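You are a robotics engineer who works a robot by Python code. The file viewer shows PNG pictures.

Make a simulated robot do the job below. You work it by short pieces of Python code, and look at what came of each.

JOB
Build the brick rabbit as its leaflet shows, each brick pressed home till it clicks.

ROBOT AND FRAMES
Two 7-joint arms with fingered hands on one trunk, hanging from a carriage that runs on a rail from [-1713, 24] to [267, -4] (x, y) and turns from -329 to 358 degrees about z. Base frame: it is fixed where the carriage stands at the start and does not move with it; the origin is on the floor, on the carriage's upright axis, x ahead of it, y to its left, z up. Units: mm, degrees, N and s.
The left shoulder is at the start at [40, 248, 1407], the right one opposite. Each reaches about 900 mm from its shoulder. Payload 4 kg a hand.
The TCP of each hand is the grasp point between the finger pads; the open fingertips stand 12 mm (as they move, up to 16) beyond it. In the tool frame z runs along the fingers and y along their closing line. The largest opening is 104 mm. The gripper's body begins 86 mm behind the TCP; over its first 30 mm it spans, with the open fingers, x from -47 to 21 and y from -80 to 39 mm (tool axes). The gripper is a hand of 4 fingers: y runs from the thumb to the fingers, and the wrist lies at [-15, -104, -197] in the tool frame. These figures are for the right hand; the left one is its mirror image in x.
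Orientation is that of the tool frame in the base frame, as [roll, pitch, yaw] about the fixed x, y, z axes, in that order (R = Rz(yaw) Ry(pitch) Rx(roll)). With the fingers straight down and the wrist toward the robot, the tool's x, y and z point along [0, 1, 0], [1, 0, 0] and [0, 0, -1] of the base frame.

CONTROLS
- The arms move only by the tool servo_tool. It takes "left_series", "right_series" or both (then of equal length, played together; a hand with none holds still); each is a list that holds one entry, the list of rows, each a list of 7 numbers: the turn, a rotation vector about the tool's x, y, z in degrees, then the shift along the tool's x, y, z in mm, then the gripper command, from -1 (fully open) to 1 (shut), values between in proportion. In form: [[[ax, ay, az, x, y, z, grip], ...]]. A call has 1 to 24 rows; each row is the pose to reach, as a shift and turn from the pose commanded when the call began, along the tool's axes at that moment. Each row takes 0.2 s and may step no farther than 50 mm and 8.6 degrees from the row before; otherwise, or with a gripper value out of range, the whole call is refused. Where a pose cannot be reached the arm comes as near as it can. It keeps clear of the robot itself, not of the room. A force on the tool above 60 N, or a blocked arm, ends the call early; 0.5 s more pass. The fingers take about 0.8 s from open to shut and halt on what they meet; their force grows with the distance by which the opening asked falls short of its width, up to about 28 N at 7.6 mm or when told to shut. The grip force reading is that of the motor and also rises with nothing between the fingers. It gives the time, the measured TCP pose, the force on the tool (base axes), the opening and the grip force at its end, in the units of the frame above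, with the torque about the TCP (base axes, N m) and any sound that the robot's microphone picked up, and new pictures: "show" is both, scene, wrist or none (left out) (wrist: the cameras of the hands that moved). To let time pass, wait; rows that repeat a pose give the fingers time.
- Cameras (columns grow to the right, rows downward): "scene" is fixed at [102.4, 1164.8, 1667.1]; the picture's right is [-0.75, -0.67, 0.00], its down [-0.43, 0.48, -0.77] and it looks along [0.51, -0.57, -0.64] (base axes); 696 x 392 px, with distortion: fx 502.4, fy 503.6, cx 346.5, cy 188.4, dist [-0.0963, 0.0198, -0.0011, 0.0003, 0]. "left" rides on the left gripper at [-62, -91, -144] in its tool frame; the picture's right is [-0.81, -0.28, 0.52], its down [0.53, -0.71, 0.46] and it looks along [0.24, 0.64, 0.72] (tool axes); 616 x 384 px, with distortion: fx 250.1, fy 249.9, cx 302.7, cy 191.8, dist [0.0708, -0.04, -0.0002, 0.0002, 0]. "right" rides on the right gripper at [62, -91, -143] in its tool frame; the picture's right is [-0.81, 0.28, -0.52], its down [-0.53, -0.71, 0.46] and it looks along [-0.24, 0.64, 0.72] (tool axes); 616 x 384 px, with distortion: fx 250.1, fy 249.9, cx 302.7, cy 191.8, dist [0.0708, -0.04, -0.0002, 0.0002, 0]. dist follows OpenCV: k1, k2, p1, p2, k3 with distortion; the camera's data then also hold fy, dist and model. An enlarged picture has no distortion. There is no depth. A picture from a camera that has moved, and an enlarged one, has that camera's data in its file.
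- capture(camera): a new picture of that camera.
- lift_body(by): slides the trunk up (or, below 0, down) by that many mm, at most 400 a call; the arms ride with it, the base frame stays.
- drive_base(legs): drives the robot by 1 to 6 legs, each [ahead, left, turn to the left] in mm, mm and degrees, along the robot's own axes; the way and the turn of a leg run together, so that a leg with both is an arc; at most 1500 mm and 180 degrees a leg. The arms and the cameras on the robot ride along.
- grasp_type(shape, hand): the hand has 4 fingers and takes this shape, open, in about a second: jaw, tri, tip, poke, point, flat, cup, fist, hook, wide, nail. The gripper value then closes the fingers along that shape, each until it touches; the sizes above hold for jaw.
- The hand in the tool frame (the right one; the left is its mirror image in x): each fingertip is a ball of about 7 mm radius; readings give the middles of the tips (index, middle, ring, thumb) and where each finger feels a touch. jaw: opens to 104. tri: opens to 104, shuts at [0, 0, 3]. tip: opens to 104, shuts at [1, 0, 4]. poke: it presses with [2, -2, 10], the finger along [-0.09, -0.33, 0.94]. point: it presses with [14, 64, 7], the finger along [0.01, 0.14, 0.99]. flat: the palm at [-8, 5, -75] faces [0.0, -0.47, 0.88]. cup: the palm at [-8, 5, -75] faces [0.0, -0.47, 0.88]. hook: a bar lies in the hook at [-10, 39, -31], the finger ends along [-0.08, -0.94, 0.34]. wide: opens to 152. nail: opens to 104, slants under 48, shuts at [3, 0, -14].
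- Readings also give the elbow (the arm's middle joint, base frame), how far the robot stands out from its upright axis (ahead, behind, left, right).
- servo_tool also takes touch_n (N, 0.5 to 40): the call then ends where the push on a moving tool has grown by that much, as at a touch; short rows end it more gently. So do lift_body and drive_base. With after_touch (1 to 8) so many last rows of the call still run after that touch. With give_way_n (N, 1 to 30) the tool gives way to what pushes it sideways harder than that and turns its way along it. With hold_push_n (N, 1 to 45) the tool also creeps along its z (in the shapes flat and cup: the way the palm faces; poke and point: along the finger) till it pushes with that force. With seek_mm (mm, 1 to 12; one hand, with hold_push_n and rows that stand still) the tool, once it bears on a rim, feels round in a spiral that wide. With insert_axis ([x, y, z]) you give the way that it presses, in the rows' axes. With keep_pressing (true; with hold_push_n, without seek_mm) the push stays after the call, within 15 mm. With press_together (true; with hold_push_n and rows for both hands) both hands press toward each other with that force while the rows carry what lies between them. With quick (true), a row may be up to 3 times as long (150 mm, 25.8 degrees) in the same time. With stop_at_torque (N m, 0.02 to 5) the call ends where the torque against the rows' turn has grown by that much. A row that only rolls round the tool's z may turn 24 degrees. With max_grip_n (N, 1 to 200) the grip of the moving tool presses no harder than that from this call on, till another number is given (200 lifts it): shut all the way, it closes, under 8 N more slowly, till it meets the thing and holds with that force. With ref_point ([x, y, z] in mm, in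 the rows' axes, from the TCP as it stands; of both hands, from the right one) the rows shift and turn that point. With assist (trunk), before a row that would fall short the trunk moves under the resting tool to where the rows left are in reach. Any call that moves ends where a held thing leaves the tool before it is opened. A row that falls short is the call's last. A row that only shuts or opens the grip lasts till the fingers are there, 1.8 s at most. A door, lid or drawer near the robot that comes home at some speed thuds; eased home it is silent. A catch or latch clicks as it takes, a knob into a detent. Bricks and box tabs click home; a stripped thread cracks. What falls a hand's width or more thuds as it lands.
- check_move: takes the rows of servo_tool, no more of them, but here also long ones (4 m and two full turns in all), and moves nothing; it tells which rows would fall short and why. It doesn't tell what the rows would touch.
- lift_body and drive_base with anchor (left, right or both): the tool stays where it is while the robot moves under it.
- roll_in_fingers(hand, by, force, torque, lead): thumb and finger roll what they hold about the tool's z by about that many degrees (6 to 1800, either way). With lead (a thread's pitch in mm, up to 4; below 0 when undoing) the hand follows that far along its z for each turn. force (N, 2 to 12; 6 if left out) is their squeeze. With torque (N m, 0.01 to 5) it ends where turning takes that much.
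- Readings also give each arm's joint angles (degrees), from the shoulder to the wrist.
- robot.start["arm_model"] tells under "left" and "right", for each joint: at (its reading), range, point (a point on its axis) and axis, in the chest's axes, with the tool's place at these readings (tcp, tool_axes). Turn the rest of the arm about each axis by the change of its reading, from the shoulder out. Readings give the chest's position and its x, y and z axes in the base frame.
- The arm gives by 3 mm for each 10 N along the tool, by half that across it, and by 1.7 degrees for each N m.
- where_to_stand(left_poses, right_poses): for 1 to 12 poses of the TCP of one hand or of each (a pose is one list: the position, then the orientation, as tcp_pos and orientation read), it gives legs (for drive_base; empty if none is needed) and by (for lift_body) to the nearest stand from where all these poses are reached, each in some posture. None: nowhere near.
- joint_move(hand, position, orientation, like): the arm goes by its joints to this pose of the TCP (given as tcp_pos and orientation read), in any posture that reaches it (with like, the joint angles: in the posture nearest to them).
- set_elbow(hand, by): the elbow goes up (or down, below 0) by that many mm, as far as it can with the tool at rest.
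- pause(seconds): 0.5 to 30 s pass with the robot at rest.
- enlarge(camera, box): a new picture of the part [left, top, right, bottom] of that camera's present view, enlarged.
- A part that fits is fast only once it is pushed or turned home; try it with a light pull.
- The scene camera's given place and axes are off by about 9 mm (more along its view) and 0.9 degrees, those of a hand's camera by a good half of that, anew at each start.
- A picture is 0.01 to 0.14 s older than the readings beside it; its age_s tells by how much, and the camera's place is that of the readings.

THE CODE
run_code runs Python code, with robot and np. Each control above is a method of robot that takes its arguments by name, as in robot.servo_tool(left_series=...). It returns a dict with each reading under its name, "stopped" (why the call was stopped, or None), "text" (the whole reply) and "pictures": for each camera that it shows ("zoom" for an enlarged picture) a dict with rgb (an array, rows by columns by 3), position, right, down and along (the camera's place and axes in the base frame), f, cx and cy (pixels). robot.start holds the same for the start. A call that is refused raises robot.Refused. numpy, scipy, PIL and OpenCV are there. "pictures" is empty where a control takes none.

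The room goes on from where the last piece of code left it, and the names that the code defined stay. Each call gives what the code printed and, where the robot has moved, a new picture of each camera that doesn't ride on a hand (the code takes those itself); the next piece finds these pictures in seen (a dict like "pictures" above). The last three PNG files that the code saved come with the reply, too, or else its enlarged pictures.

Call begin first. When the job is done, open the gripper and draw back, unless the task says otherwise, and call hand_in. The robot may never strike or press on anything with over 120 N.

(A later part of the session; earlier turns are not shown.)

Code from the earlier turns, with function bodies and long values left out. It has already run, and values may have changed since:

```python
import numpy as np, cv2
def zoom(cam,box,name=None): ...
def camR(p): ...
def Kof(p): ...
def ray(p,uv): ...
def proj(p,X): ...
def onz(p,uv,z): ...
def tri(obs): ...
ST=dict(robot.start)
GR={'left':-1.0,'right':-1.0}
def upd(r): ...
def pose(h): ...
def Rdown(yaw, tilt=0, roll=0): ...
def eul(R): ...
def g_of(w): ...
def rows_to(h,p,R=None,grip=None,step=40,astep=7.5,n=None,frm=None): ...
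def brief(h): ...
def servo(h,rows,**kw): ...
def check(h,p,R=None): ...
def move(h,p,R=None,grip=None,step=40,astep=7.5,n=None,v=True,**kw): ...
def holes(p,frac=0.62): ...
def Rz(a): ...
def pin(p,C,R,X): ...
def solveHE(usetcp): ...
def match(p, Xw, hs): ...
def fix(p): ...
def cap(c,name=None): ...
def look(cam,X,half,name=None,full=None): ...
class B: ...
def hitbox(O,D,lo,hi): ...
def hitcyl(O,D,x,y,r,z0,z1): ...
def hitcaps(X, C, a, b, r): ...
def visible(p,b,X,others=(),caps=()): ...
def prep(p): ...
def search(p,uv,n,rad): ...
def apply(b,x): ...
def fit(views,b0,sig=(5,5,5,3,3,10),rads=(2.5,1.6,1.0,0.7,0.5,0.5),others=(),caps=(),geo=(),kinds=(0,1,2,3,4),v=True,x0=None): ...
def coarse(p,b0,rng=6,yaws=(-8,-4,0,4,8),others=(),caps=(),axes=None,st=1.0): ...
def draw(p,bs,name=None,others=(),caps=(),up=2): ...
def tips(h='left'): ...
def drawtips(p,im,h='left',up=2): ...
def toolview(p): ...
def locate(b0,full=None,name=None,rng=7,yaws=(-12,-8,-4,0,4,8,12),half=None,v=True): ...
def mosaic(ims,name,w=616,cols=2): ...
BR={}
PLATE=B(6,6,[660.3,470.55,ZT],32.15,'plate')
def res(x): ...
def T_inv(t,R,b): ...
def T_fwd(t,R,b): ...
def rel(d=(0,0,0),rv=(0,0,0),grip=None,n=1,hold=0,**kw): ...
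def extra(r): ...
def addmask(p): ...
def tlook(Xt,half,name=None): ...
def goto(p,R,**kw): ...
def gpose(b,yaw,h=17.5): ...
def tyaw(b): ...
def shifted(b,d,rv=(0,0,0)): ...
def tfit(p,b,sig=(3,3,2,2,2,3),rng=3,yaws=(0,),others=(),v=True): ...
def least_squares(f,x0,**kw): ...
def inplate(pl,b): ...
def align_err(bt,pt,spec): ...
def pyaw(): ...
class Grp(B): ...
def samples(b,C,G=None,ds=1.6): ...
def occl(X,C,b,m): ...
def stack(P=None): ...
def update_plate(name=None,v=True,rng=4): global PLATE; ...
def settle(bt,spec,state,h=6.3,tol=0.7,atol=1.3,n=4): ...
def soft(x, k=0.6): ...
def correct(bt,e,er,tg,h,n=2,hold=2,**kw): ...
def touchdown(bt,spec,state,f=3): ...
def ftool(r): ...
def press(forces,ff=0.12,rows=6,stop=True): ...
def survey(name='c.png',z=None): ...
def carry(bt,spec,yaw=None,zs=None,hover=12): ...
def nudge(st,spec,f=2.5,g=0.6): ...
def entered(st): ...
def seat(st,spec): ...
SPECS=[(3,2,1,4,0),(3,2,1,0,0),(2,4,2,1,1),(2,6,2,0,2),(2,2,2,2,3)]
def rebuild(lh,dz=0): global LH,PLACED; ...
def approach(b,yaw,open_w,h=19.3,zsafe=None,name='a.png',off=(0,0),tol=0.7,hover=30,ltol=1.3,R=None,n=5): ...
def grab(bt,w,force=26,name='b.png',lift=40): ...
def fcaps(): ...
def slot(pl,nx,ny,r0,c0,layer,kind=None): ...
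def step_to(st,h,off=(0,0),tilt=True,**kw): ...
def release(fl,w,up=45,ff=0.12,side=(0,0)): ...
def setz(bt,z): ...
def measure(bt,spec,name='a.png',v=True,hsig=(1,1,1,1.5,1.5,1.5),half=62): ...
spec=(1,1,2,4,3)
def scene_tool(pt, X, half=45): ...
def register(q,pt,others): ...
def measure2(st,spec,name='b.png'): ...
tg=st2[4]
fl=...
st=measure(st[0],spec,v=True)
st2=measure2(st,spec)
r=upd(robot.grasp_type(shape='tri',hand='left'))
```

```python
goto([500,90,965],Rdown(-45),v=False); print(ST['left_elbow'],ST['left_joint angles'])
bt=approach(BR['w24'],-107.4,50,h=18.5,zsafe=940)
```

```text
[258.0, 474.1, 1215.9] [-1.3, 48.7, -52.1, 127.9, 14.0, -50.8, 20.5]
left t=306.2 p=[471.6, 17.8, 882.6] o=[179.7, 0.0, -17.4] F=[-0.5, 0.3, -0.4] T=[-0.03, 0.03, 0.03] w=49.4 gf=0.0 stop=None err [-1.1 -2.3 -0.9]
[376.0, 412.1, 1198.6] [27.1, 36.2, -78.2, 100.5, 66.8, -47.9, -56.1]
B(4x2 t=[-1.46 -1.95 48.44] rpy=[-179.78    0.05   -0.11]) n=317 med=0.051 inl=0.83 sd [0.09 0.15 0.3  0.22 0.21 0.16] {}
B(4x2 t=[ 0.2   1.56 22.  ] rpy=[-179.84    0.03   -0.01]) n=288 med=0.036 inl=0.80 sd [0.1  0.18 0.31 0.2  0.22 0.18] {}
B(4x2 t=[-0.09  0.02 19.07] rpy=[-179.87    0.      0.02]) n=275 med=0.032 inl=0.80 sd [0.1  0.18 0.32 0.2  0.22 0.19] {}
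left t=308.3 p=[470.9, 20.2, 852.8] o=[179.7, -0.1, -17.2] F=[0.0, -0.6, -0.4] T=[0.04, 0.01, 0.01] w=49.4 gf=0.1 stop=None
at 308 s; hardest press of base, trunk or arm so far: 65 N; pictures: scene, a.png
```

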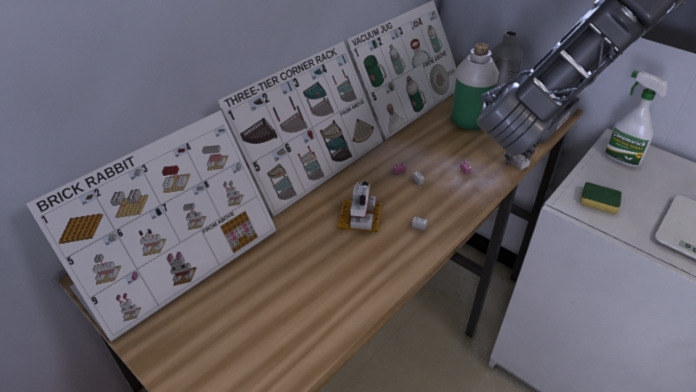

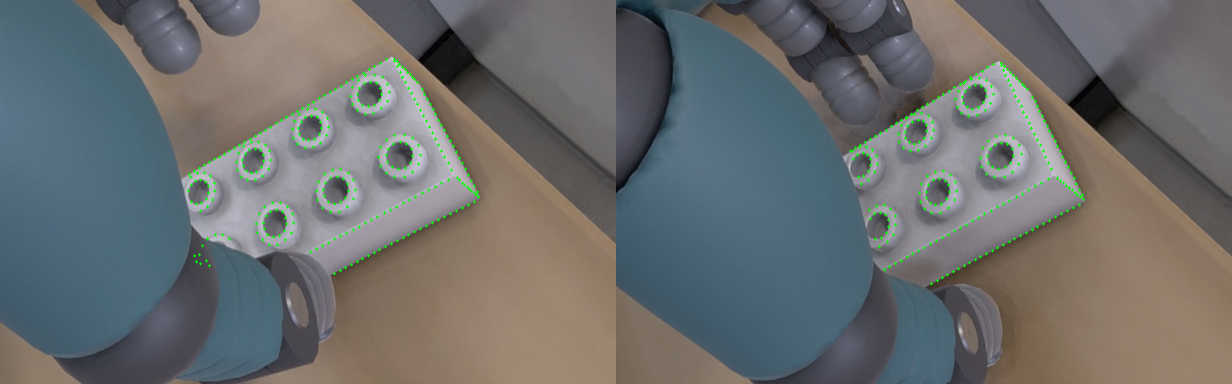

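```python
bt=grab(bt,32,force=23)
p0,R0=pose('left'); goto([p0[0]+10,p0[1]+20,960],R0,v=False); goto([560,220,1000],Rdown(-40),v=False)
spec=(2,4,2,1,4)
st=carry(bt,spec,zs=1000)
```

```text
left t=311.0 p=[471.0, 20.5, 852.9] o=[179.8, -0.1, -17.2] F=[-0.5, -1.0, -0.2] T=[0.02, 0.02, -0.02] w=26.1 gf=22.6 stop=None left_mean force: [0.01, -0.05, 0.28] | left_touch: [[-8.7, 17.7, 3.8], [9.5, 15.7, 2.4], -, [0.3, -15.6, 3.1]] [[-7.4, 21.5, 4.1], [8.7, 20.9, 4.1], [25.0, -7.2, -60.2], [-0.3, -20.0, 2.9]]
B(4x2 t=[ 0.02  1.33 19.01] rpy=[-179.21   -0.39   -0.61]) n=232 med=0.046 inl=0.77 sd [0.11 0.24 0.39 0.33 0.33 0.25] {}
left t=312.2 p=[471.2, 20.2, 894.0] o=[180.0, 0.2, -17.2] F=[-0.7, 0.8, 0.1] T=[-0.01, -0.03, 0.02] w=25.8 gf=22.9 stop=None left_touch: [[-7.7, 16.4, 4.1], [8.0, 16.2, 2.8], -, [0.5, -14.9, 2.9]]
B(4x2 t=[-0.28  1.22 19.1 ] rpy=[-179.26   -1.     -0.07]) n=236 med=0.069 inl=0.69 sd [0.11 0.24 0.4  0.39 0.34 0.25] {}
left t=318.5 p=[660.8, 470.6, 1000.2] o=[179.8, 0.1, 122.8] F=[-0.4, -0.5, 0.5] T=[0.01, 0.04, -0.02] w=25.4 gf=23.4 stop=None err [0.7 1.4 0.2]
B(4x2 t=[-0.46  1.04 19.24] rpy=[-179.09   -0.94    0.52]) n=238 med=0.068 inl=0.79 sd [0.11 0.24 0.38 0.38 0.3  0.24] {}
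B(6x6 t=[ -1.22  -0.39 163.76] rpy=[-179.88   -0.3    90.29]) n=1621 med=0.115 inl=0.60 sd [0.06 0.07 0.21 0.06 0.05 0.05] {}
ERR [ 0.69  1.06 62.72] [-1.05  0.61 -0.24]
cmd [-0.67 -0.71 50.72] [-0.32  0.75  0.  ] [0.6, 0.7, 0.2] None
B(4x2 t=[-0.16  0.88 19.12] rpy=[-179.62    0.29   -2.17]) n=235 med=0.057 inl=0.83 sd [0.11 0.23 0.38 0.37 0.31 0.23] {}
B(6x6 t=[ -0.66   0.86 112.74] rpy=[179.48  -0.46  90.15]) n=1165 med=0.107 inl=0.65 sd [0.07 0.1  0.23 0.08 0.08 0.06] {}
ERR [-0.74 -0.35 11.82] [ 0.79 -0.08  2.32]
at 320 s; hardest press of base, trunk or arm so far: 65 N; pictures: scene, b.png, a.png, c.png
```

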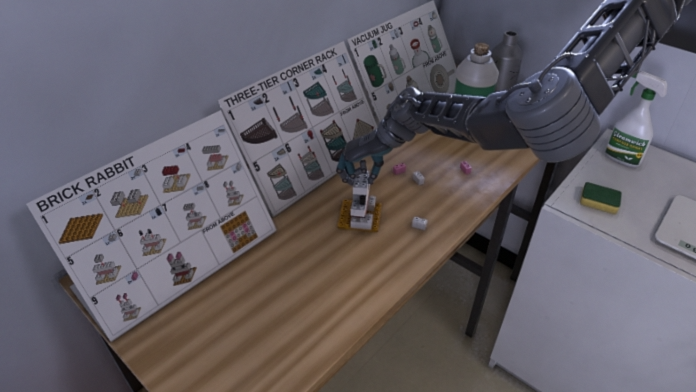

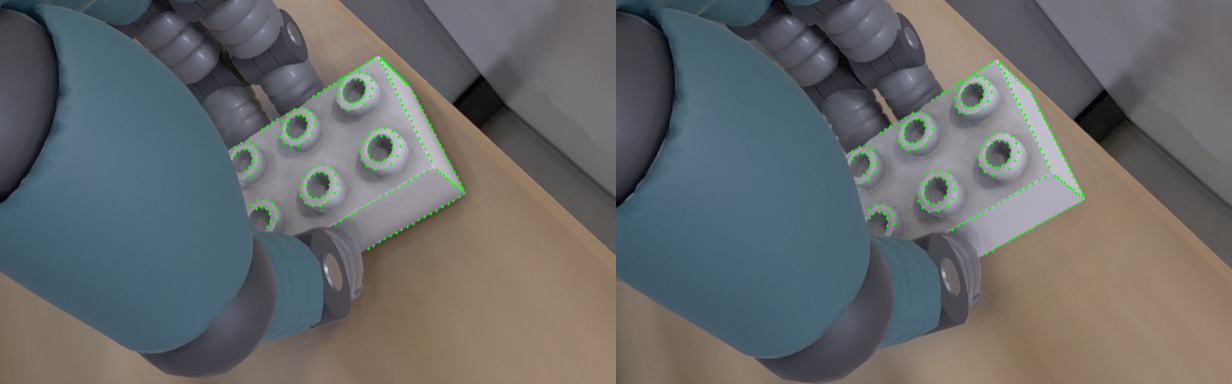

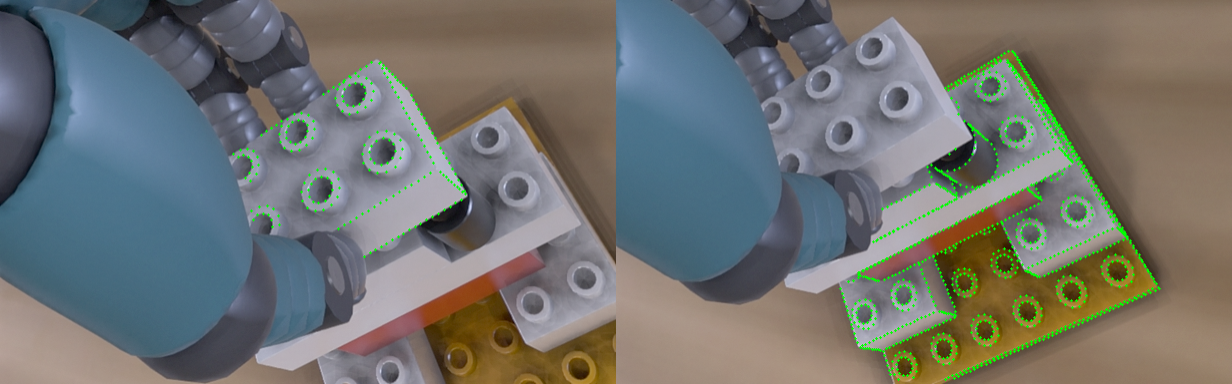

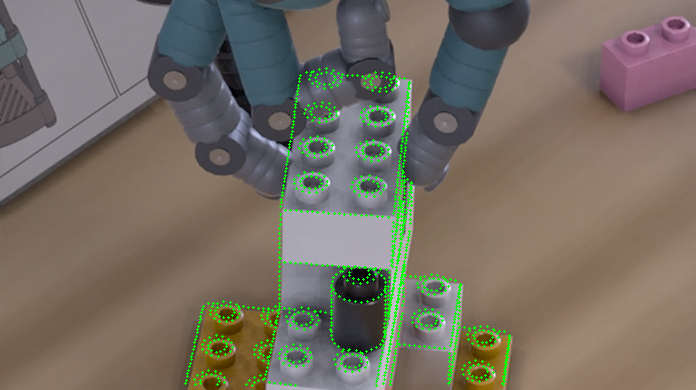

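```python
st,ok=seat(st,spec); print(ST['left_joint angles'],ST['left_elbow'])
ps=look('scene',pose('left')[0]-[0,0,25],45); draw(ps,[],'b.png',up=1)
```

```text
cmd [0.32 0.33 5.53] [-0.02 -0.51  2.01] [-0.7, 0.4, 0.3] None
ERR [-0.07 -0.46  5.98] [ 0.08 -0.07 -2.44]
cmd [ 0.19  0.02 -0.32] [ 0.01  0.02 -2.14] [0.4, 0.6, -0.4] None
ERR [-0.07 -0.29  6.69] [ 0.05  0.05 -0.48]
left t=323.7 p=[660.2, 469.3, 939.8] o=[179.8, -0.3, 122.8] F=[-0.7, -0.1, 0.1] T=[-0.02, 0.0, 0.01] w=24.7 gf=23.2 stop=stopped in row 5 (left hand): the force on the to 
ERR [0.11 0.07 2.86] [ 0.23  0.14 -0.15]
entered True
[1.8, 65.9, -35.4, 99.7, 15.9, -51.2, 81.0] [273.4, 532.4, 1300.0]
at 324 s; hardest press of base, trunk or arm so far: 65 N; pictures: scene, a.png, b.png
```

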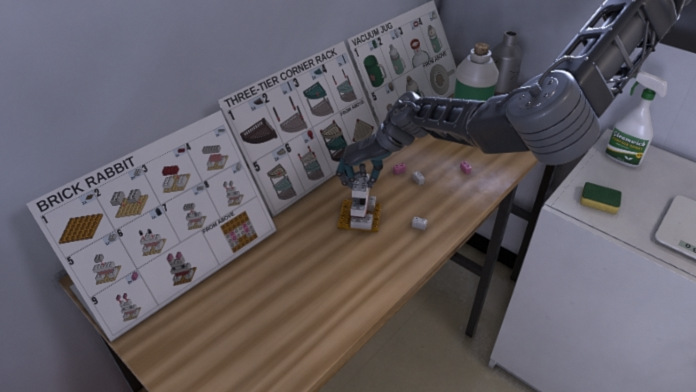

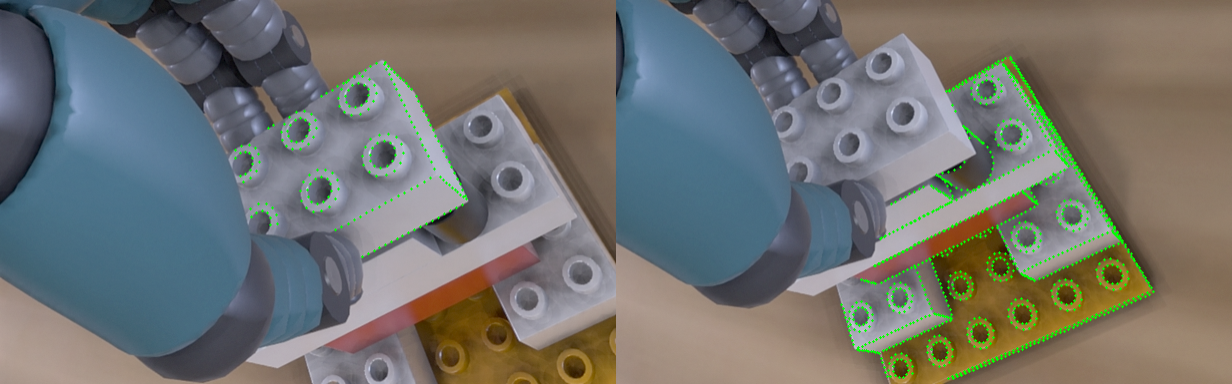

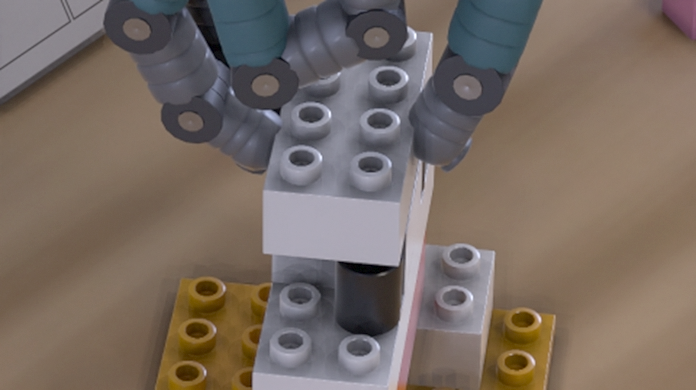

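```python
c,fl=press((7,12,16,20,24),ff=0.17)
st=measure(st[0],spec,v=True,hsig=(2,2,2,1.5,1.5,1.5))
ps=look('scene',pose('left')[0]-[0,0,25],45); draw(ps,[],'b.png',up=1)
```

```text
7 p [661.0, 470.6, 938.4] Ft [ 0.95 -1.41 -6.9 ] T [-0.03, 0.05, -0.02] w 24.7 [[-9.3, 16.0, 4.3], [7.8, 15.9, 3.1], None, [-0.7, -16.8, 3.4]]   None
12 p [660.6, 470.2, 938.3] Ft [  0.68  -1.61 -11.49] T [-0.03, 0.08, -0.02] w 24.8 [[-9.0, 17.3, 4.0], [7.7, 16.2, 3.1], None, [-1.0, -15.8, 3.8]]   None
16 p [659.3, 469.3, 934.8] Ft [  0.29  -0.77 -12.87] T [-0.01, 0.04, -0.02] w 24.9 [[-9.2, 16.2, 4.0], [8.3, 15.7, 3.2], None, [-0.4, -16.7, 2.9]]   None
20 p [659.9, 469.9, 934.9] Ft [  1.52  -3.1  -20.07] T [-0.02, 0.04, 0.0] w 25.5 [[-7.9, 14.7, 4.5], [7.5, 16.4, 2.8], None, [0.1, -16.3, 3.2]] HEARD click None
B(4x2 t=[-0.31  0.3  17.43] rpy=[-179.33   -0.19    0.44]) n=232 med=0.059 inl=0.86 sd [0.11 0.26 0.41 0.39 0.31 0.23] {}
B(6x6 t=[-0.54 -1.32 98.57] rpy=[179.89  -0.97  90.27]) n=1088 med=0.111 inl=0.64 sd [0.07 0.13 0.27 0.12 0.08 0.07] {}
ERR [ 0.25  0.09 -0.64] [-0.07 -0.3  -0.17]
at 329 s; hardest press of base, trunk or arm so far: 65 N; pictures: scene, a.png, b.png
```

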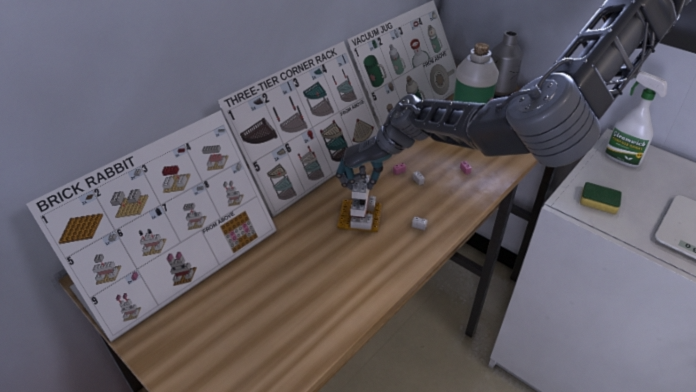

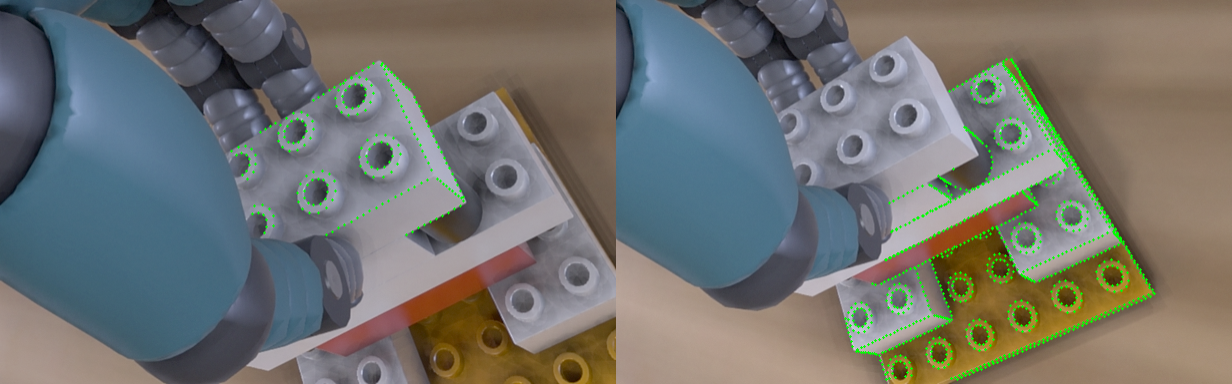

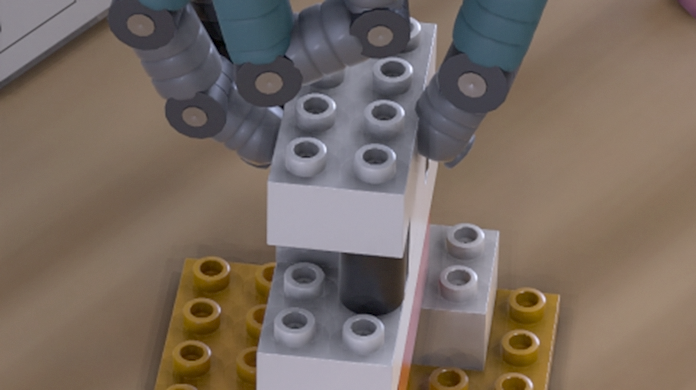

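```python
release(fl,46,ff=0.17)
SPECS.append(spec); rebuild(19.2)
pt,q=survey()
goto([560,440,1000],Rdown(-20),v=False)
bt=approach(BR['w12b'],-70.9,32,h=19.0,zsafe=990,off=(-0.2,0.5))
```

```text
left t=330.6 p=[659.6, 468.6, 936.2] o=[179.6, -0.3, 122.7] F=[0.8, -0.1, 3.2] T=[0.03, -0.06, 0.05] w=25.3 gf=23.3 stop=None 
left t=332.1 p=[658.9, 468.9, 933.9] o=[179.7, -0.3, 122.7] F=[0.2, 0.0, 0.2] T=[-0.02, -0.01, -0.02] w=45.8 gf=0.1 stop=None  None
left t=334.0 p=[659.2, 469.6, 979.6] o=[179.7, -0.2, 122.7] F=[0.4, 0.7, -0.9] T=[-0.01, 0.02, 0.0] w=46.1 gf=0.1 stop=None 
B(6x6 t=[-55.42  10.   159.11] rpy=[179.91  -0.03  90.3 ]) n=1423 med=0.118 inl=0.58 sd [0.04 0.11 0.25 0.07 0.06 0.07] {}
PLATE B(6x6 t=[659.81 468.5  835.69] rpy=[ 0.01  0.03 32.4 ])
left t=340.7 p=[531.7, 405.3, 885.3] o=[-179.8, 0.5, 19.3] F=[-0.9, 0.6, 0.2] T=[-0.03, -0.01, 0.02] w=29.3 gf=0.1 stop=None err [-0.8  1.4  1.1]
[241.1, 536.3, 1302.8] [-12.6, 65.7, -25.5, 88.7, -71.0, 44.5, 88.3]
B(2x1 t=[-0.17  0.09 50.78] rpy=[179.74   0.59   0.05]) n=135 med=0.051 inl=0.90 sd [0.14 0.2  0.42 0.23 0.23 0.34] {}
B(2x1 t=[ 0.43  0.84 21.26] rpy=[179.76   0.6    0.22]) n=135 med=0.025 inl=0.89 sd [0.16 0.27 0.48 0.22 0.23 0.32] {}
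B(2x1 t=[-0.78  0.71 19.98] rpy=[179.74   0.62  -0.33]) n=137 med=0.035 inl=0.93 sd [0.16 0.26 0.47 0.23 0.23 0.32] {}
B(2x1 t=[-0.11  1.77 19.06] rpy=[179.73   0.63   0.12]) n=135 med=0.031 inl=0.90 sd [0.16 0.27 0.49 0.22 0.23 0.32] {}
left t=343.5 p=[531.1, 407.6, 852.4] o=[-179.8, 0.2, 19.2] F=[0.0, -0.4, -0.2] T=[0.03, 0.0, 0.0] w=29.3 gf=0.0 stop=None
at 344 s; hardest press of base, trunk or arm so far: 65 N; pictures: scene, c.png, a.png
```

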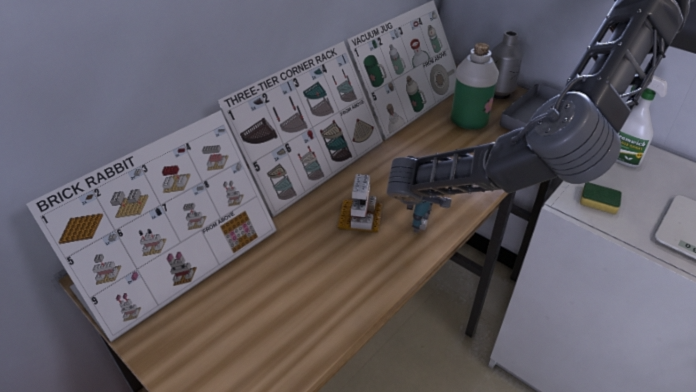

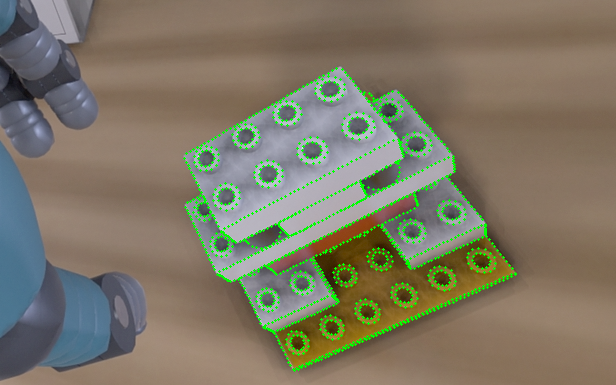

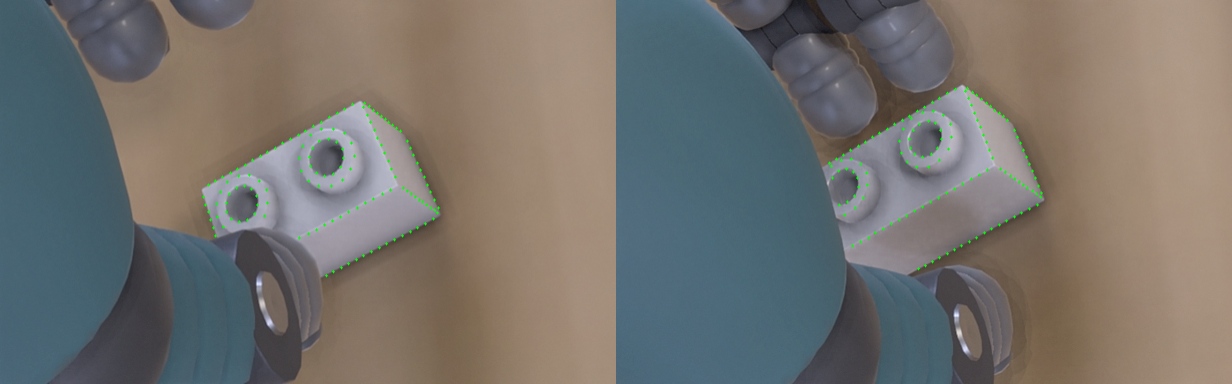

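```python
r=rel((0,0.6,0),hold=1); p=tlook(bt.t-[0,0,10],32); bt=tfit(p,bt,sig=(2,2,.5,.3,.3,1))
bt=grab(bt,15.6,force=12)
spec=(2,1,2,4,5)
st=carry(bt,spec,zs=1015,yaw=-90,hover=14); print(ST['left_elbow'],ST['left_joint angles'])
```

```text
B(2x1 t=[ 0.47  1.06 19.51] rpy=[179.68   0.67   0.16]) n=131 med=0.049 inl=0.92 sd [0.14 0.22 0.39 0.23 0.23 0.33] {}
left t=346.6 p=[531.3, 404.9, 854.3] o=[-179.8, 0.2, 19.2] F=[-0.6, 0.1, -0.3] T=[0.0, 0.02, -0.01] w=10.4 gf=12.1 stop=None left_mean force: [-0.17, 0.07, -0.13] | left_touch: [[-7.1, 6.3, 4.0], [10.1, 8.2, 3.6], -, [-0.6, -7.0, 3.2]] [[-7.4, 11.1, 3.6], [9.2, 12.9, 3.7], [25.7, -7.4, -62.6], [0.2, -14.1, 3.1]]
B(2x1 t=[ 1.06 -0.03 19.4 ] rpy=[-179.31    0.27    3.76]) n=90 med=0.042 inl=0.82 sd [0.2  0.35 0.64 0.45 0.4  0.52] {}
left t=347.9 p=[531.5, 402.8, 892.5] o=[-179.8, 0.2, 19.3] F=[0.6, -0.5, 0.4] T=[-0.05, -0.02, 0.01] w=10.4 gf=11.5 stop=None left_touch: [[-9.1, 7.2, 4.6], [9.7, 8.3, 4.5], -, [0.1, -7.8, 3.0]]
B(2x1 t=[ 1.05  0.   19.51] rpy=[-179.18   -0.05    3.72]) n=90 med=0.053 inl=0.81 sd [0.21 0.36 0.66 0.5  0.46 0.56] {}
left t=350.8 p=[646.3, 488.1, 1014.9] o=[180.0, 0.0, 32.3] F=[-0.3, -0.6, 0.6] T=[0.02, -0.03, -0.02] w=10.4 gf=12.2 stop=None err [-0.6 -0.7 -0.1]
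B(2x1 t=[ 1.2   0.02 19.47] rpy=[-179.09   -0.14    3.74]) n=89 med=0.036 inl=0.83 sd [0.2  0.35 0.61 0.5  0.42 0.42] {}
B(6x6 t=[  0.24  24.13 179.3 ] rpy=[-179.82    0.14   -0.13]) n=1392 med=0.091 inl=0.67 sd [0.07 0.1  0.23 0.05 0.05 0.06] {}
ERR [ 1.39  0.6  58.75] [ 0.73  0.24 -3.88]
cmd [-0.69  0.09 44.75] [-0.44  0.01 -3.57] [0.0, -0.2, -0.6] None
B(2x1 t=[ 1.19  0.02 19.46] rpy=[-179.13   -0.2     3.8 ]) n=90 med=0.037 inl=0.82 sd [0.2  0.34 0.61 0.47 0.42 0.45] {}
B(6x6 t=[ -1.28  23.53 135.81] rpy=[-179.41   -0.02    3.49]) n=1240 med=0.109 inl=0.63 sd [0.07 0.11 0.23 0.06 0.05 0.06] {}
ERR [ 0.98  0.81 15.1 ] [ 0.29  0.18 -0.32]
[278.5, 533.5, 1308.0] [1.7, 65.2, -19.6, 77.5, -72.5, 53.9, 102.7]
at 352 s; hardest press of base, trunk or arm so far: 65 N; pictures: scene, b.png, a.png, c.png
```

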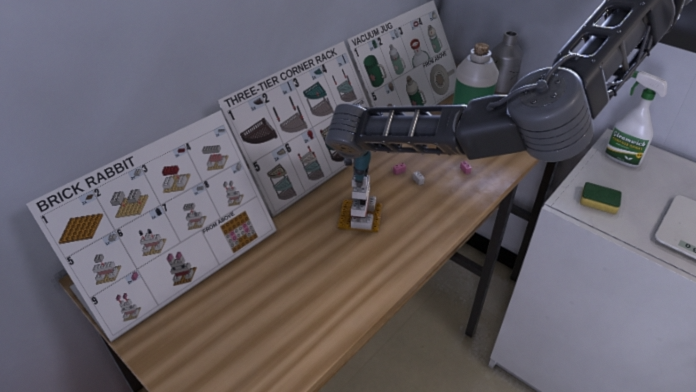

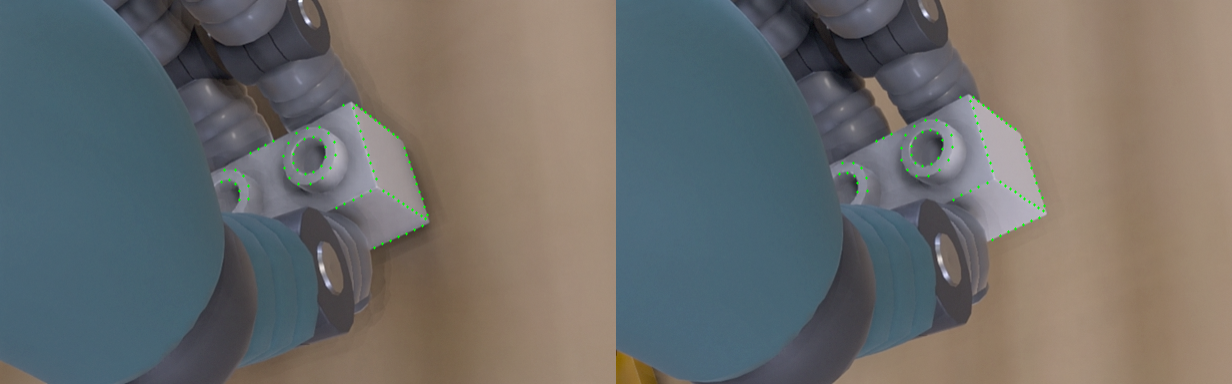

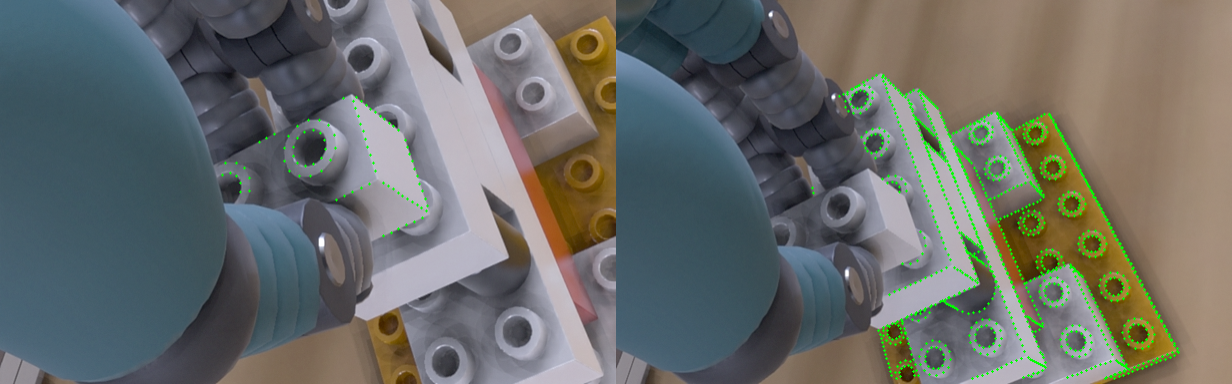

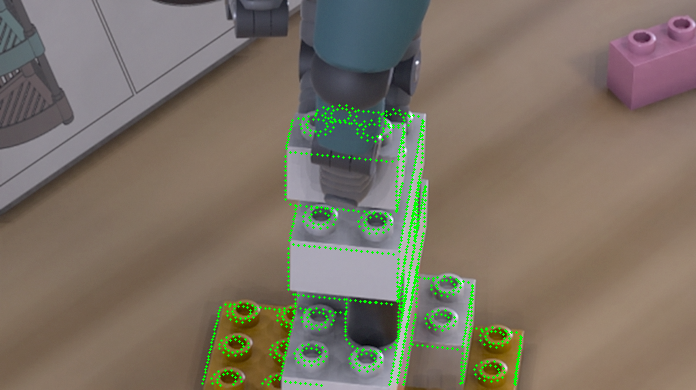

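```python
BIAS=np.array([0.18,-0.3])
def seat(st,spec,f=2):
    st=settle(st[0],spec,st,n=3,atol=2)
    if np.hypot(*st[2][:2])>1.0: print('not aligned'); return st,False
    st=touchdown(st[0],spec,st,f=f)
    return st,entered(st)
st,ok=seat(st,spec); print(ok,st[0]); st2=measure2(st,spec)
```

```text
cmd [-0.51  0.29  8.8 ] [-0. -0. -0.] [0.6, 1.1, 1.1] None
ERR [-0.13  0.44  4.29] [ 0.37  0.26 -0.35]
left t=354.6 p=[645.8, 489.7, 959.6] o=[179.6, 0.1, 35.9] F=[-0.7, 0.2, 0.7] T=[0.03, 0.02, 0.0] w=10.4 gf=11.5 stop=stopped in row 4 (left hand): the force on the tool c 
ERR [-0.05  1.56  3.43] [ 0.71 -0.06 -0.44]
False B(2x1 t=[ 1.17 -0.29 19.22] rpy=[-178.76    0.07    3.88])
B(2x1 t=[ 1.43  0.51 20.17] rpy=[-179.42   -0.22    4.01]) n=157 med=0.070 inl=0.74 sd [0.09 0.19 0.34 0.47 0.36 0.42] {}
ERR2 [0.26 0.78 2.49] [ 0.05  0.24 -0.57]
at 355 s; hardest press of base, trunk or arm so far: 65 N; pictures: scene, a.png, b.png
```

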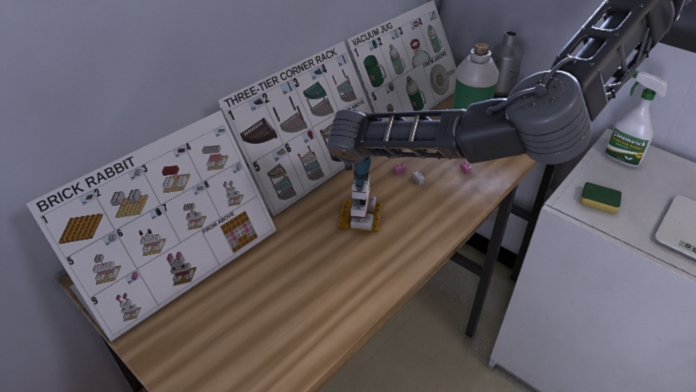

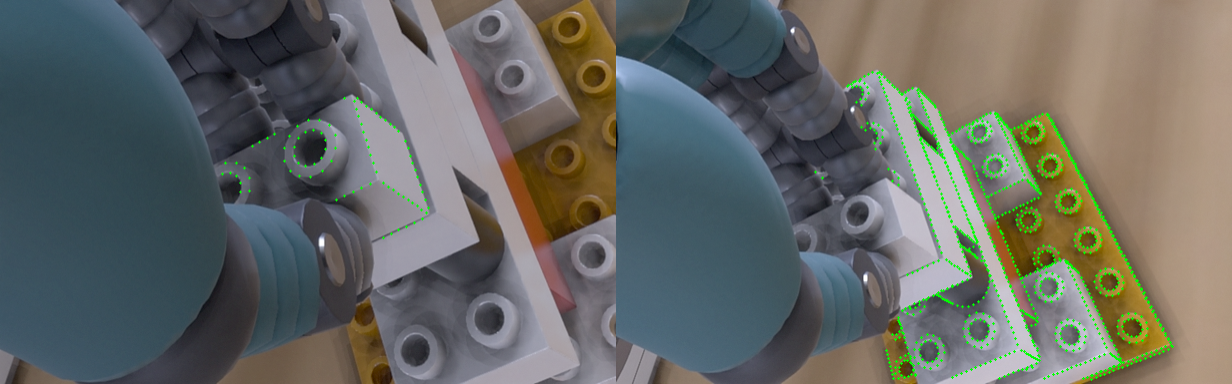

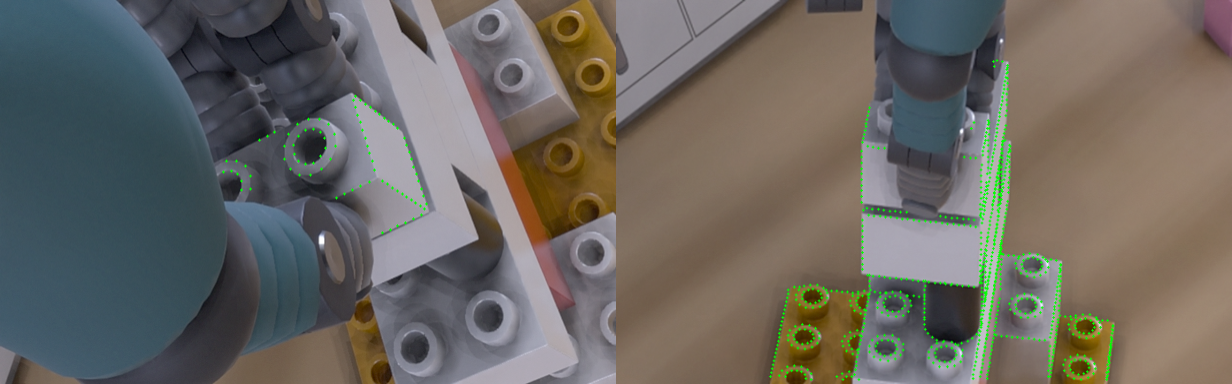

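```python
st=nudge(st,spec,g=0.5); st2=measure2(st,spec)
if np.hypot(*st2[2][:2])>0.55: st=nudge(st,spec,g=0.5); st2=measure2(st,spec)
```

```text
nudge [0.06 0.94 0.01] [-0. -0. -0.] [-0.84 -0.87 -3.34] 
ERR [0.56 0.68 3.32] [-0.14 -0.05 -0.01]
B(2x1 t=[ 1.31  0.34 19.79] rpy=[-179.55   -0.12    3.66]) n=154 med=0.087 inl=0.73 sd [0.09 0.2  0.34 0.49 0.36 0.4 ] {}
ERR2 [0.79 0.3  2.69] [-0.13  0.09 -0.23]
nudge [-0.22  0.48  0.  ] [-0. -0. -0.] [-0.8  -0.41 -2.74] 
ERR [0.59 0.57 3.31] [-0.28 -0.06 -0.1 ]
B(2x1 t=[ 1.33  0.39 19.84] rpy=[-179.61   -0.1     3.75]) n=156 med=0.082 inl=0.70 sd [0.09 0.2  0.35 0.49 0.36 0.4 ] {}
ERR2 [0.82 0.19 2.63] [-0.21  0.07 -0.3 ]
at 357 s; hardest press of base, trunk or arm so far: 65 N; pictures: scene, a.png, b.png
```

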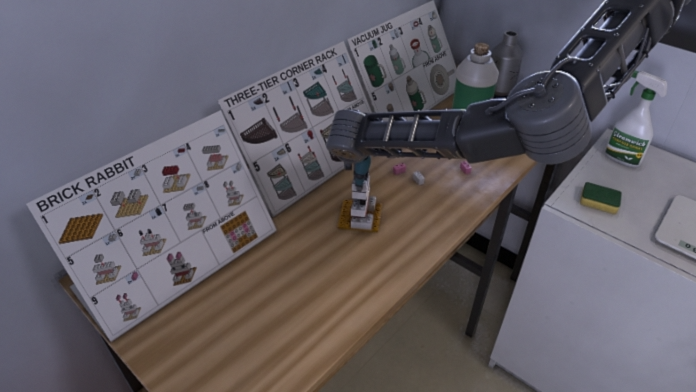

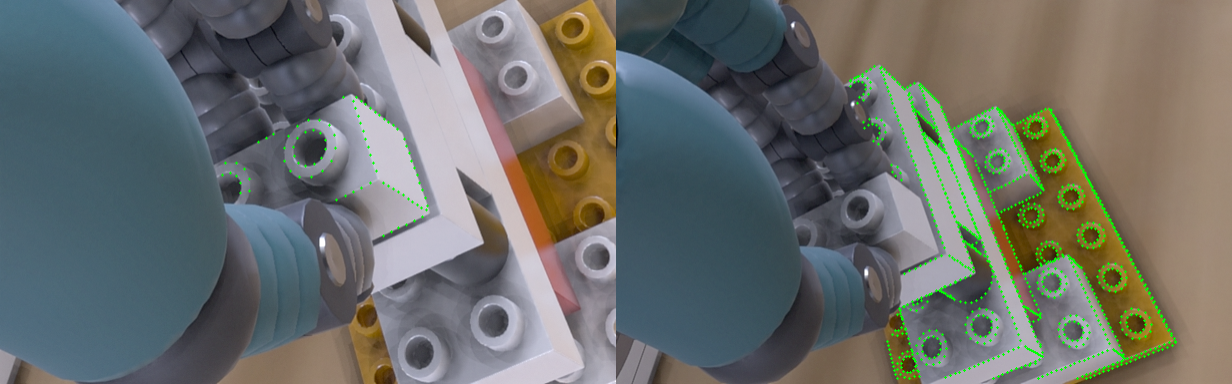

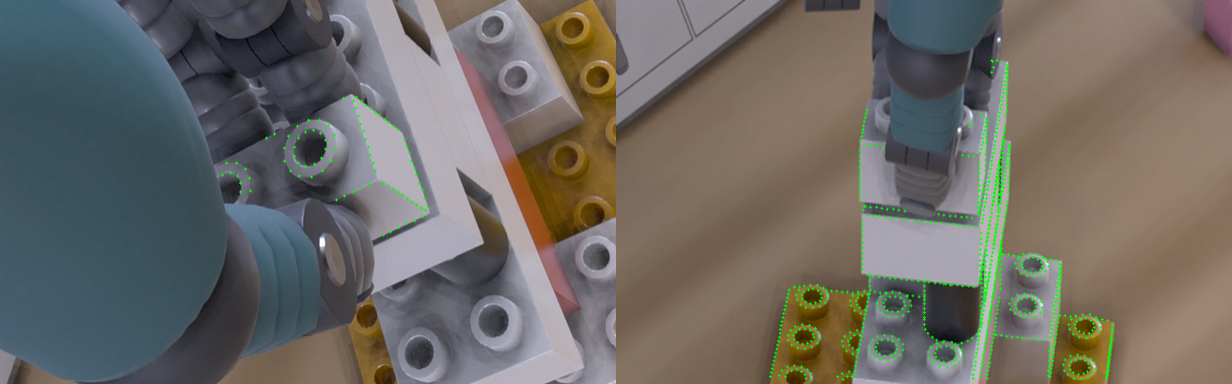

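```python
c,fl=press((5,8,11),ff=0.15)
st=measure(st[0],spec,v=True); st2=measure2(st,spec)
```

```text
5 p [646.1, 488.4, 959.0] Ft [-0.84 -0.64 -5.16] T [0.0, -0.01, 0.01] w 10.5 [[-8.4, 5.9, 3.9], [10.0, 7.7, 3.9], None, [-0.8, -8.8, 2.8]]   None
8 p [646.0, 490.5, 955.9] Ft [ 0.49 -0.38 -5.09] T [-0.01, -0.01, 0.02] w 8.9 [[-9.3, 5.6, 4.4], [9.6, 8.4, 3.0], None, [-0.2, -9.2, 2.5]]   None
11 p [645.6, 490.4, 953.7] Ft [ -0.72   0.31 -10.36] T [-0.02, 0.02, -0.01] w 9.8 [[-8.7, 6.6, 3.4], [9.1, 9.1, 3.3], None, [-0.6, -8.2, 3.0]] HEARD click None
B(2x1 t=[ 0.89  0.58 18.81] rpy=[-179.77   -0.01    4.12]) n=78 med=0.064 inl=0.82 sd [0.25 0.4  0.64 0.67 0.58 0.48] {}
B(6x6 t=[ -1.52  22.61 118.73] rpy=[-179.35   -0.23    4.09]) n=1151 med=0.112 inl=0.62 sd [0.09 0.13 0.27 0.08 0.06 0.07] {}
ERR [ 0.43 -0.71 -1.34] [-0.43 -0.22 -0.03]
B(2x1 t=[ 0.99  0.9  19.17] rpy=[179.97  -0.22   4.41]) n=117 med=0.067 inl=0.76 sd [0.11 0.25 0.4  0.79 0.52 0.43] {}
ERR2 [ 0.55 -1.03 -1.7 ] [-0.68 -0.01 -0.32]
at 361 s; hardest press of base, trunk or arm so far: 65 N; pictures: scene, a.png, b.png
```

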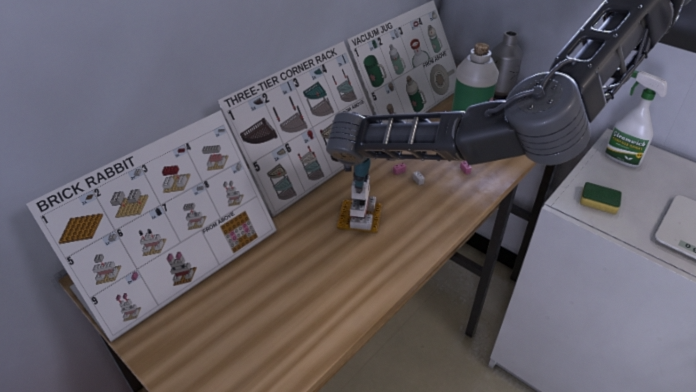

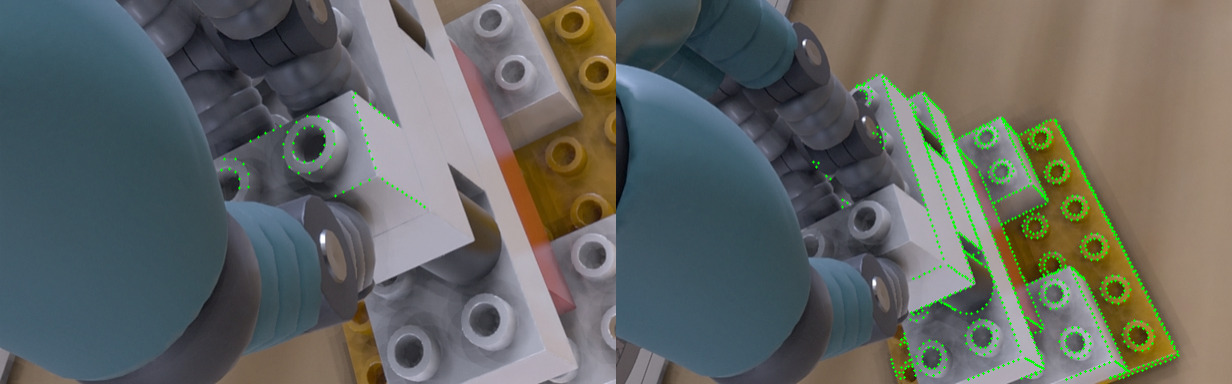

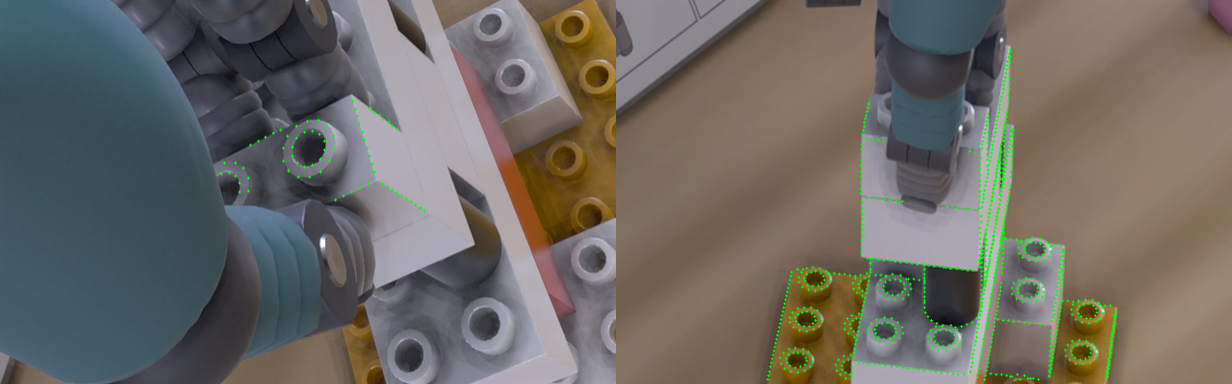

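```python
BIAS=np.array([0.35,-0.55])
def survey(name='c.png',yaw=0):
    h=stack().H()/2+20
    goto(PLATE.t+Rz(pyaw()+yaw)@[-10,55,max(105,h+55)],Rdown(pyaw()+yaw),v=False)
    return update_plate(name)
release(fl,28,ff=0.15)
SPECS.append(spec); rebuild(19.2)
pt,q=survey(yaw=-90); print(ST['left_elbow'],ST['left_joint angles'])
t,R=gpose(BR['w12a'],-115,19); print(check('left',t+[0,0,150],R),check('left',t,R))
```

```text
left t=362.6 p=[645.8, 488.5, 955.9] o=[179.7, 0.1, 35.9] F=[-1.0, 1.3, 3.2] T=[0.01, -0.01, -0.02] w=9.7 gf=12.0 stop=None 
left t=364.0 p=[646.3, 487.2, 954.3] o=[179.7, 0.1, 35.9] F=[-0.1, 0.5, 0.1] T=[-0.01, -0.01, -0.01] w=28.8 gf=0.0 stop=None  None
left t=365.8 p=[644.6, 488.7, 998.8] o=[179.7, 0.1, 35.9] F=[-0.6, 0.1, 0.2] T=[-0.03, -0.01, -0.01] w=28.8 gf=0.1 stop=None 
B(6x6 t=[-57.19   7.47 178.01] rpy=[-179.35    0.28    0.65]) n=1521 med=0.102 inl=0.64 sd [0.05 0.09 0.23 0.05 0.04 0.06] {}
PLATE B(6x6 t=[658.46 468.66 835.56] rpy=[ 0.15 -0.09 31.95])
[326.3, 518.9, 1298.6] [20.3, 60.2, -24.7, 65.7, -77.3, 66.5, 100.7]
every row is in reach
left fingertips at the last pose, as now bent (base frame): [[613.0, 250.0, 1000.0], [629.0, 242.0, 1000.0], [655.0, 260.0, 1060.0], [639.0, 285.0, 1001.0]] every row is in reach
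left fingertips at the last pose, as now bent (base frame): [[613.0, 251.0, 850.0], [629.0, 243.0, 850.0], [655.0, 261.0, 910.0], [639.0, 286.0, 851.0]]
at 367 s; hardest press of base, trunk or arm so far: 65 N; pictures: scene, c.png
```

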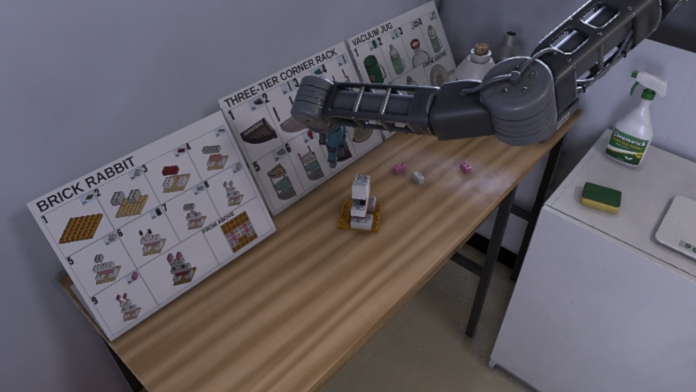

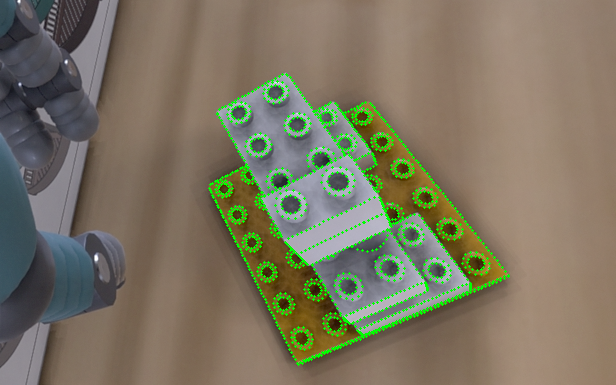

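```python
def approach(b,yaw,open_w,h=19.3,zsafe=None,name='a.png',off=(0,0),tol=0.7,hover=30,ltol=1.3,ytol=1.3,n=6):
    t,R=gpose(b,yaw,h); p0,R0=pose('left')
    zs=zsafe or max(p0[2],950)
    if p0[2]<zs-5: goto([p0[0],p0[1],zs],R0,v=False)
    goto([t[0],t[1],zs],R,grip=g_of(open_w),v=False); goto(t+[0,0,hover],R); print(ST['left_elbow'],ST['left_joint angles'])
    bt=T_inv(*pose('left'),b); half=max(26,max(b.nx,b.ny)*7+18); ims=[]
    p=tlook(bt.t-[0,0,10],half); bt=tfit(p,bt,sig=(3,3,.6,.3,.3,3),rng=4.2); ims.append(draw(p,[bt],caps=fcaps(),up=1))
    for it in range(n):
        d=bt.t-[off[0],off[1],h+(2.5 if it==0 else 0)]; rv=[0,0,tyaw(bt)]
        if it>0 and abs(d[2])<tol and abs(d[0])<ltol and abs(d[1])<ytol and abs(rv[2])<1: break
        dd=soft(d) if it>0 else d
        if it>0 and abs(rv[2])<1: rv=[0,0,0]
        r=rel(dd,rv,n=4 if it==0 else 1,hold=1,**({'touch_n':4} if it==0 else {})); 
        if r['stopped']: print(brief('left'),extra(r)); raise Exception('touch')
        bt=shifted(bt,d,rv)
        p=tlook(bt.t-[0,0,10],half); bt=tfit(p,bt,sig=(2,2,1,.3,.3,1))
    ims.append(draw(p,[bt],caps=fcaps(),up=1)); mosaic(ims,name); print(brief('left'))
    return bt
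bt=approach(BR['w12a'],-115,32,h=19.0,zsafe=1015,off=(-0.2,0.3),ltol=0.9,ytol=0.8)
bt=grab(bt,15.6,force=12)
```

```text
left t=370.1 p=[628.8, 266.2, 886.6] o=[179.8, 0.2, -25.2] F=[0.7, 0.2, -0.4] T=[0.0, -0.02, 0.01] w=32.0 gf=0.1 stop=None err [-2.1  0.1  2.5]
[373.8, 437.3, 1221.6] [25.2, 39.8, -45.4, 70.3, -93.2, 78.2, 72.8]
B(2x1 t=[ 1.65 -0.66 52.12] rpy=[-179.85    0.33   -0.43]) n=128 med=0.051 inl=0.94 sd [0.14 0.2  0.43 0.23 0.23 0.34] {}
B(2x1 t=[ 0.16 -0.34 21.48] rpy=[-179.8     0.31    0.1 ]) n=134 med=0.026 inl=0.87 sd [0.16 0.26 0.47 0.23 0.24 0.29] {}
B(2x1 t=[-0.05 -0.53 19.47] rpy=[-179.78    0.34    0.09]) n=127 med=0.028 inl=0.90 sd [0.17 0.28 0.51 0.23 0.24 0.29] {}
B(2x1 t=[-0.14 -0.54 19.47] rpy=[-179.78    0.33    0.07]) n=127 med=0.031 inl=0.90 sd [0.17 0.28 0.51 0.23 0.24 0.29] {}
B(2x1 t=[ 0.19 -0.19 18.7 ] rpy=[-179.76    0.31    0.13]) n=129 med=0.031 inl=0.86 sd [0.17 0.28 0.51 0.23 0.24 0.29] {}
left t=373.3 p=[629.0, 266.6, 851.0] o=[179.7, 0.2, -24.6] F=[0.7, 0.0, -0.3] T=[-0.02, -0.02, -0.01] w=32.0 gf=0.1 stop=None
left t=376.1 p=[629.1, 266.4, 851.1] o=[179.8, 0.2, -24.6] F=[0.4, 0.0, 0.5] T=[0.0, 0.01, -0.01] w=11.1 gf=11.8 stop=None left_mean force: [0.01, 0.14, 0.15] | left_touch: [[-9.5, 7.1, 3.5], [8.8, 7.5, 4.6], -, [0.2, -8.3, 3.3]] [[-8.8, 12.8, 4.3], [9.2, 13.5, 4.0], [25.1, -6.6, -63.0], [0.3, -14.1, 2.8]]
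B(2x1 t=[ 0.25  0.27 18.36] rpy=[-178.58   -0.06    2.68]) n=98 med=0.024 inl=0.80 sd [0.2  0.36 0.63 0.44 0.43 0.42] {}
left t=377.4 p=[631.7, 265.2, 892.7] o=[179.8, 0.2, -24.6] F=[0.8, -0.4, -0.5] T=[0.01, 0.0, -0.04] w=11.0 gf=11.7 stop=None left_touch: [[-9.0, 7.4, 3.7], [8.5, 7.7, 4.3], -, [-0.3, -7.6, 3.7]]
B(2x1 t=[ 0.25  0.29 18.36] rpy=[-178.59   -0.12    2.77]) n=100 med=0.034 inl=0.87 sd [0.19 0.35 0.6  0.44 0.4  0.42] {}
at 377 s; hardest press of base, trunk or arm so far: 65 N; pictures: scene, a.png, b.png
```

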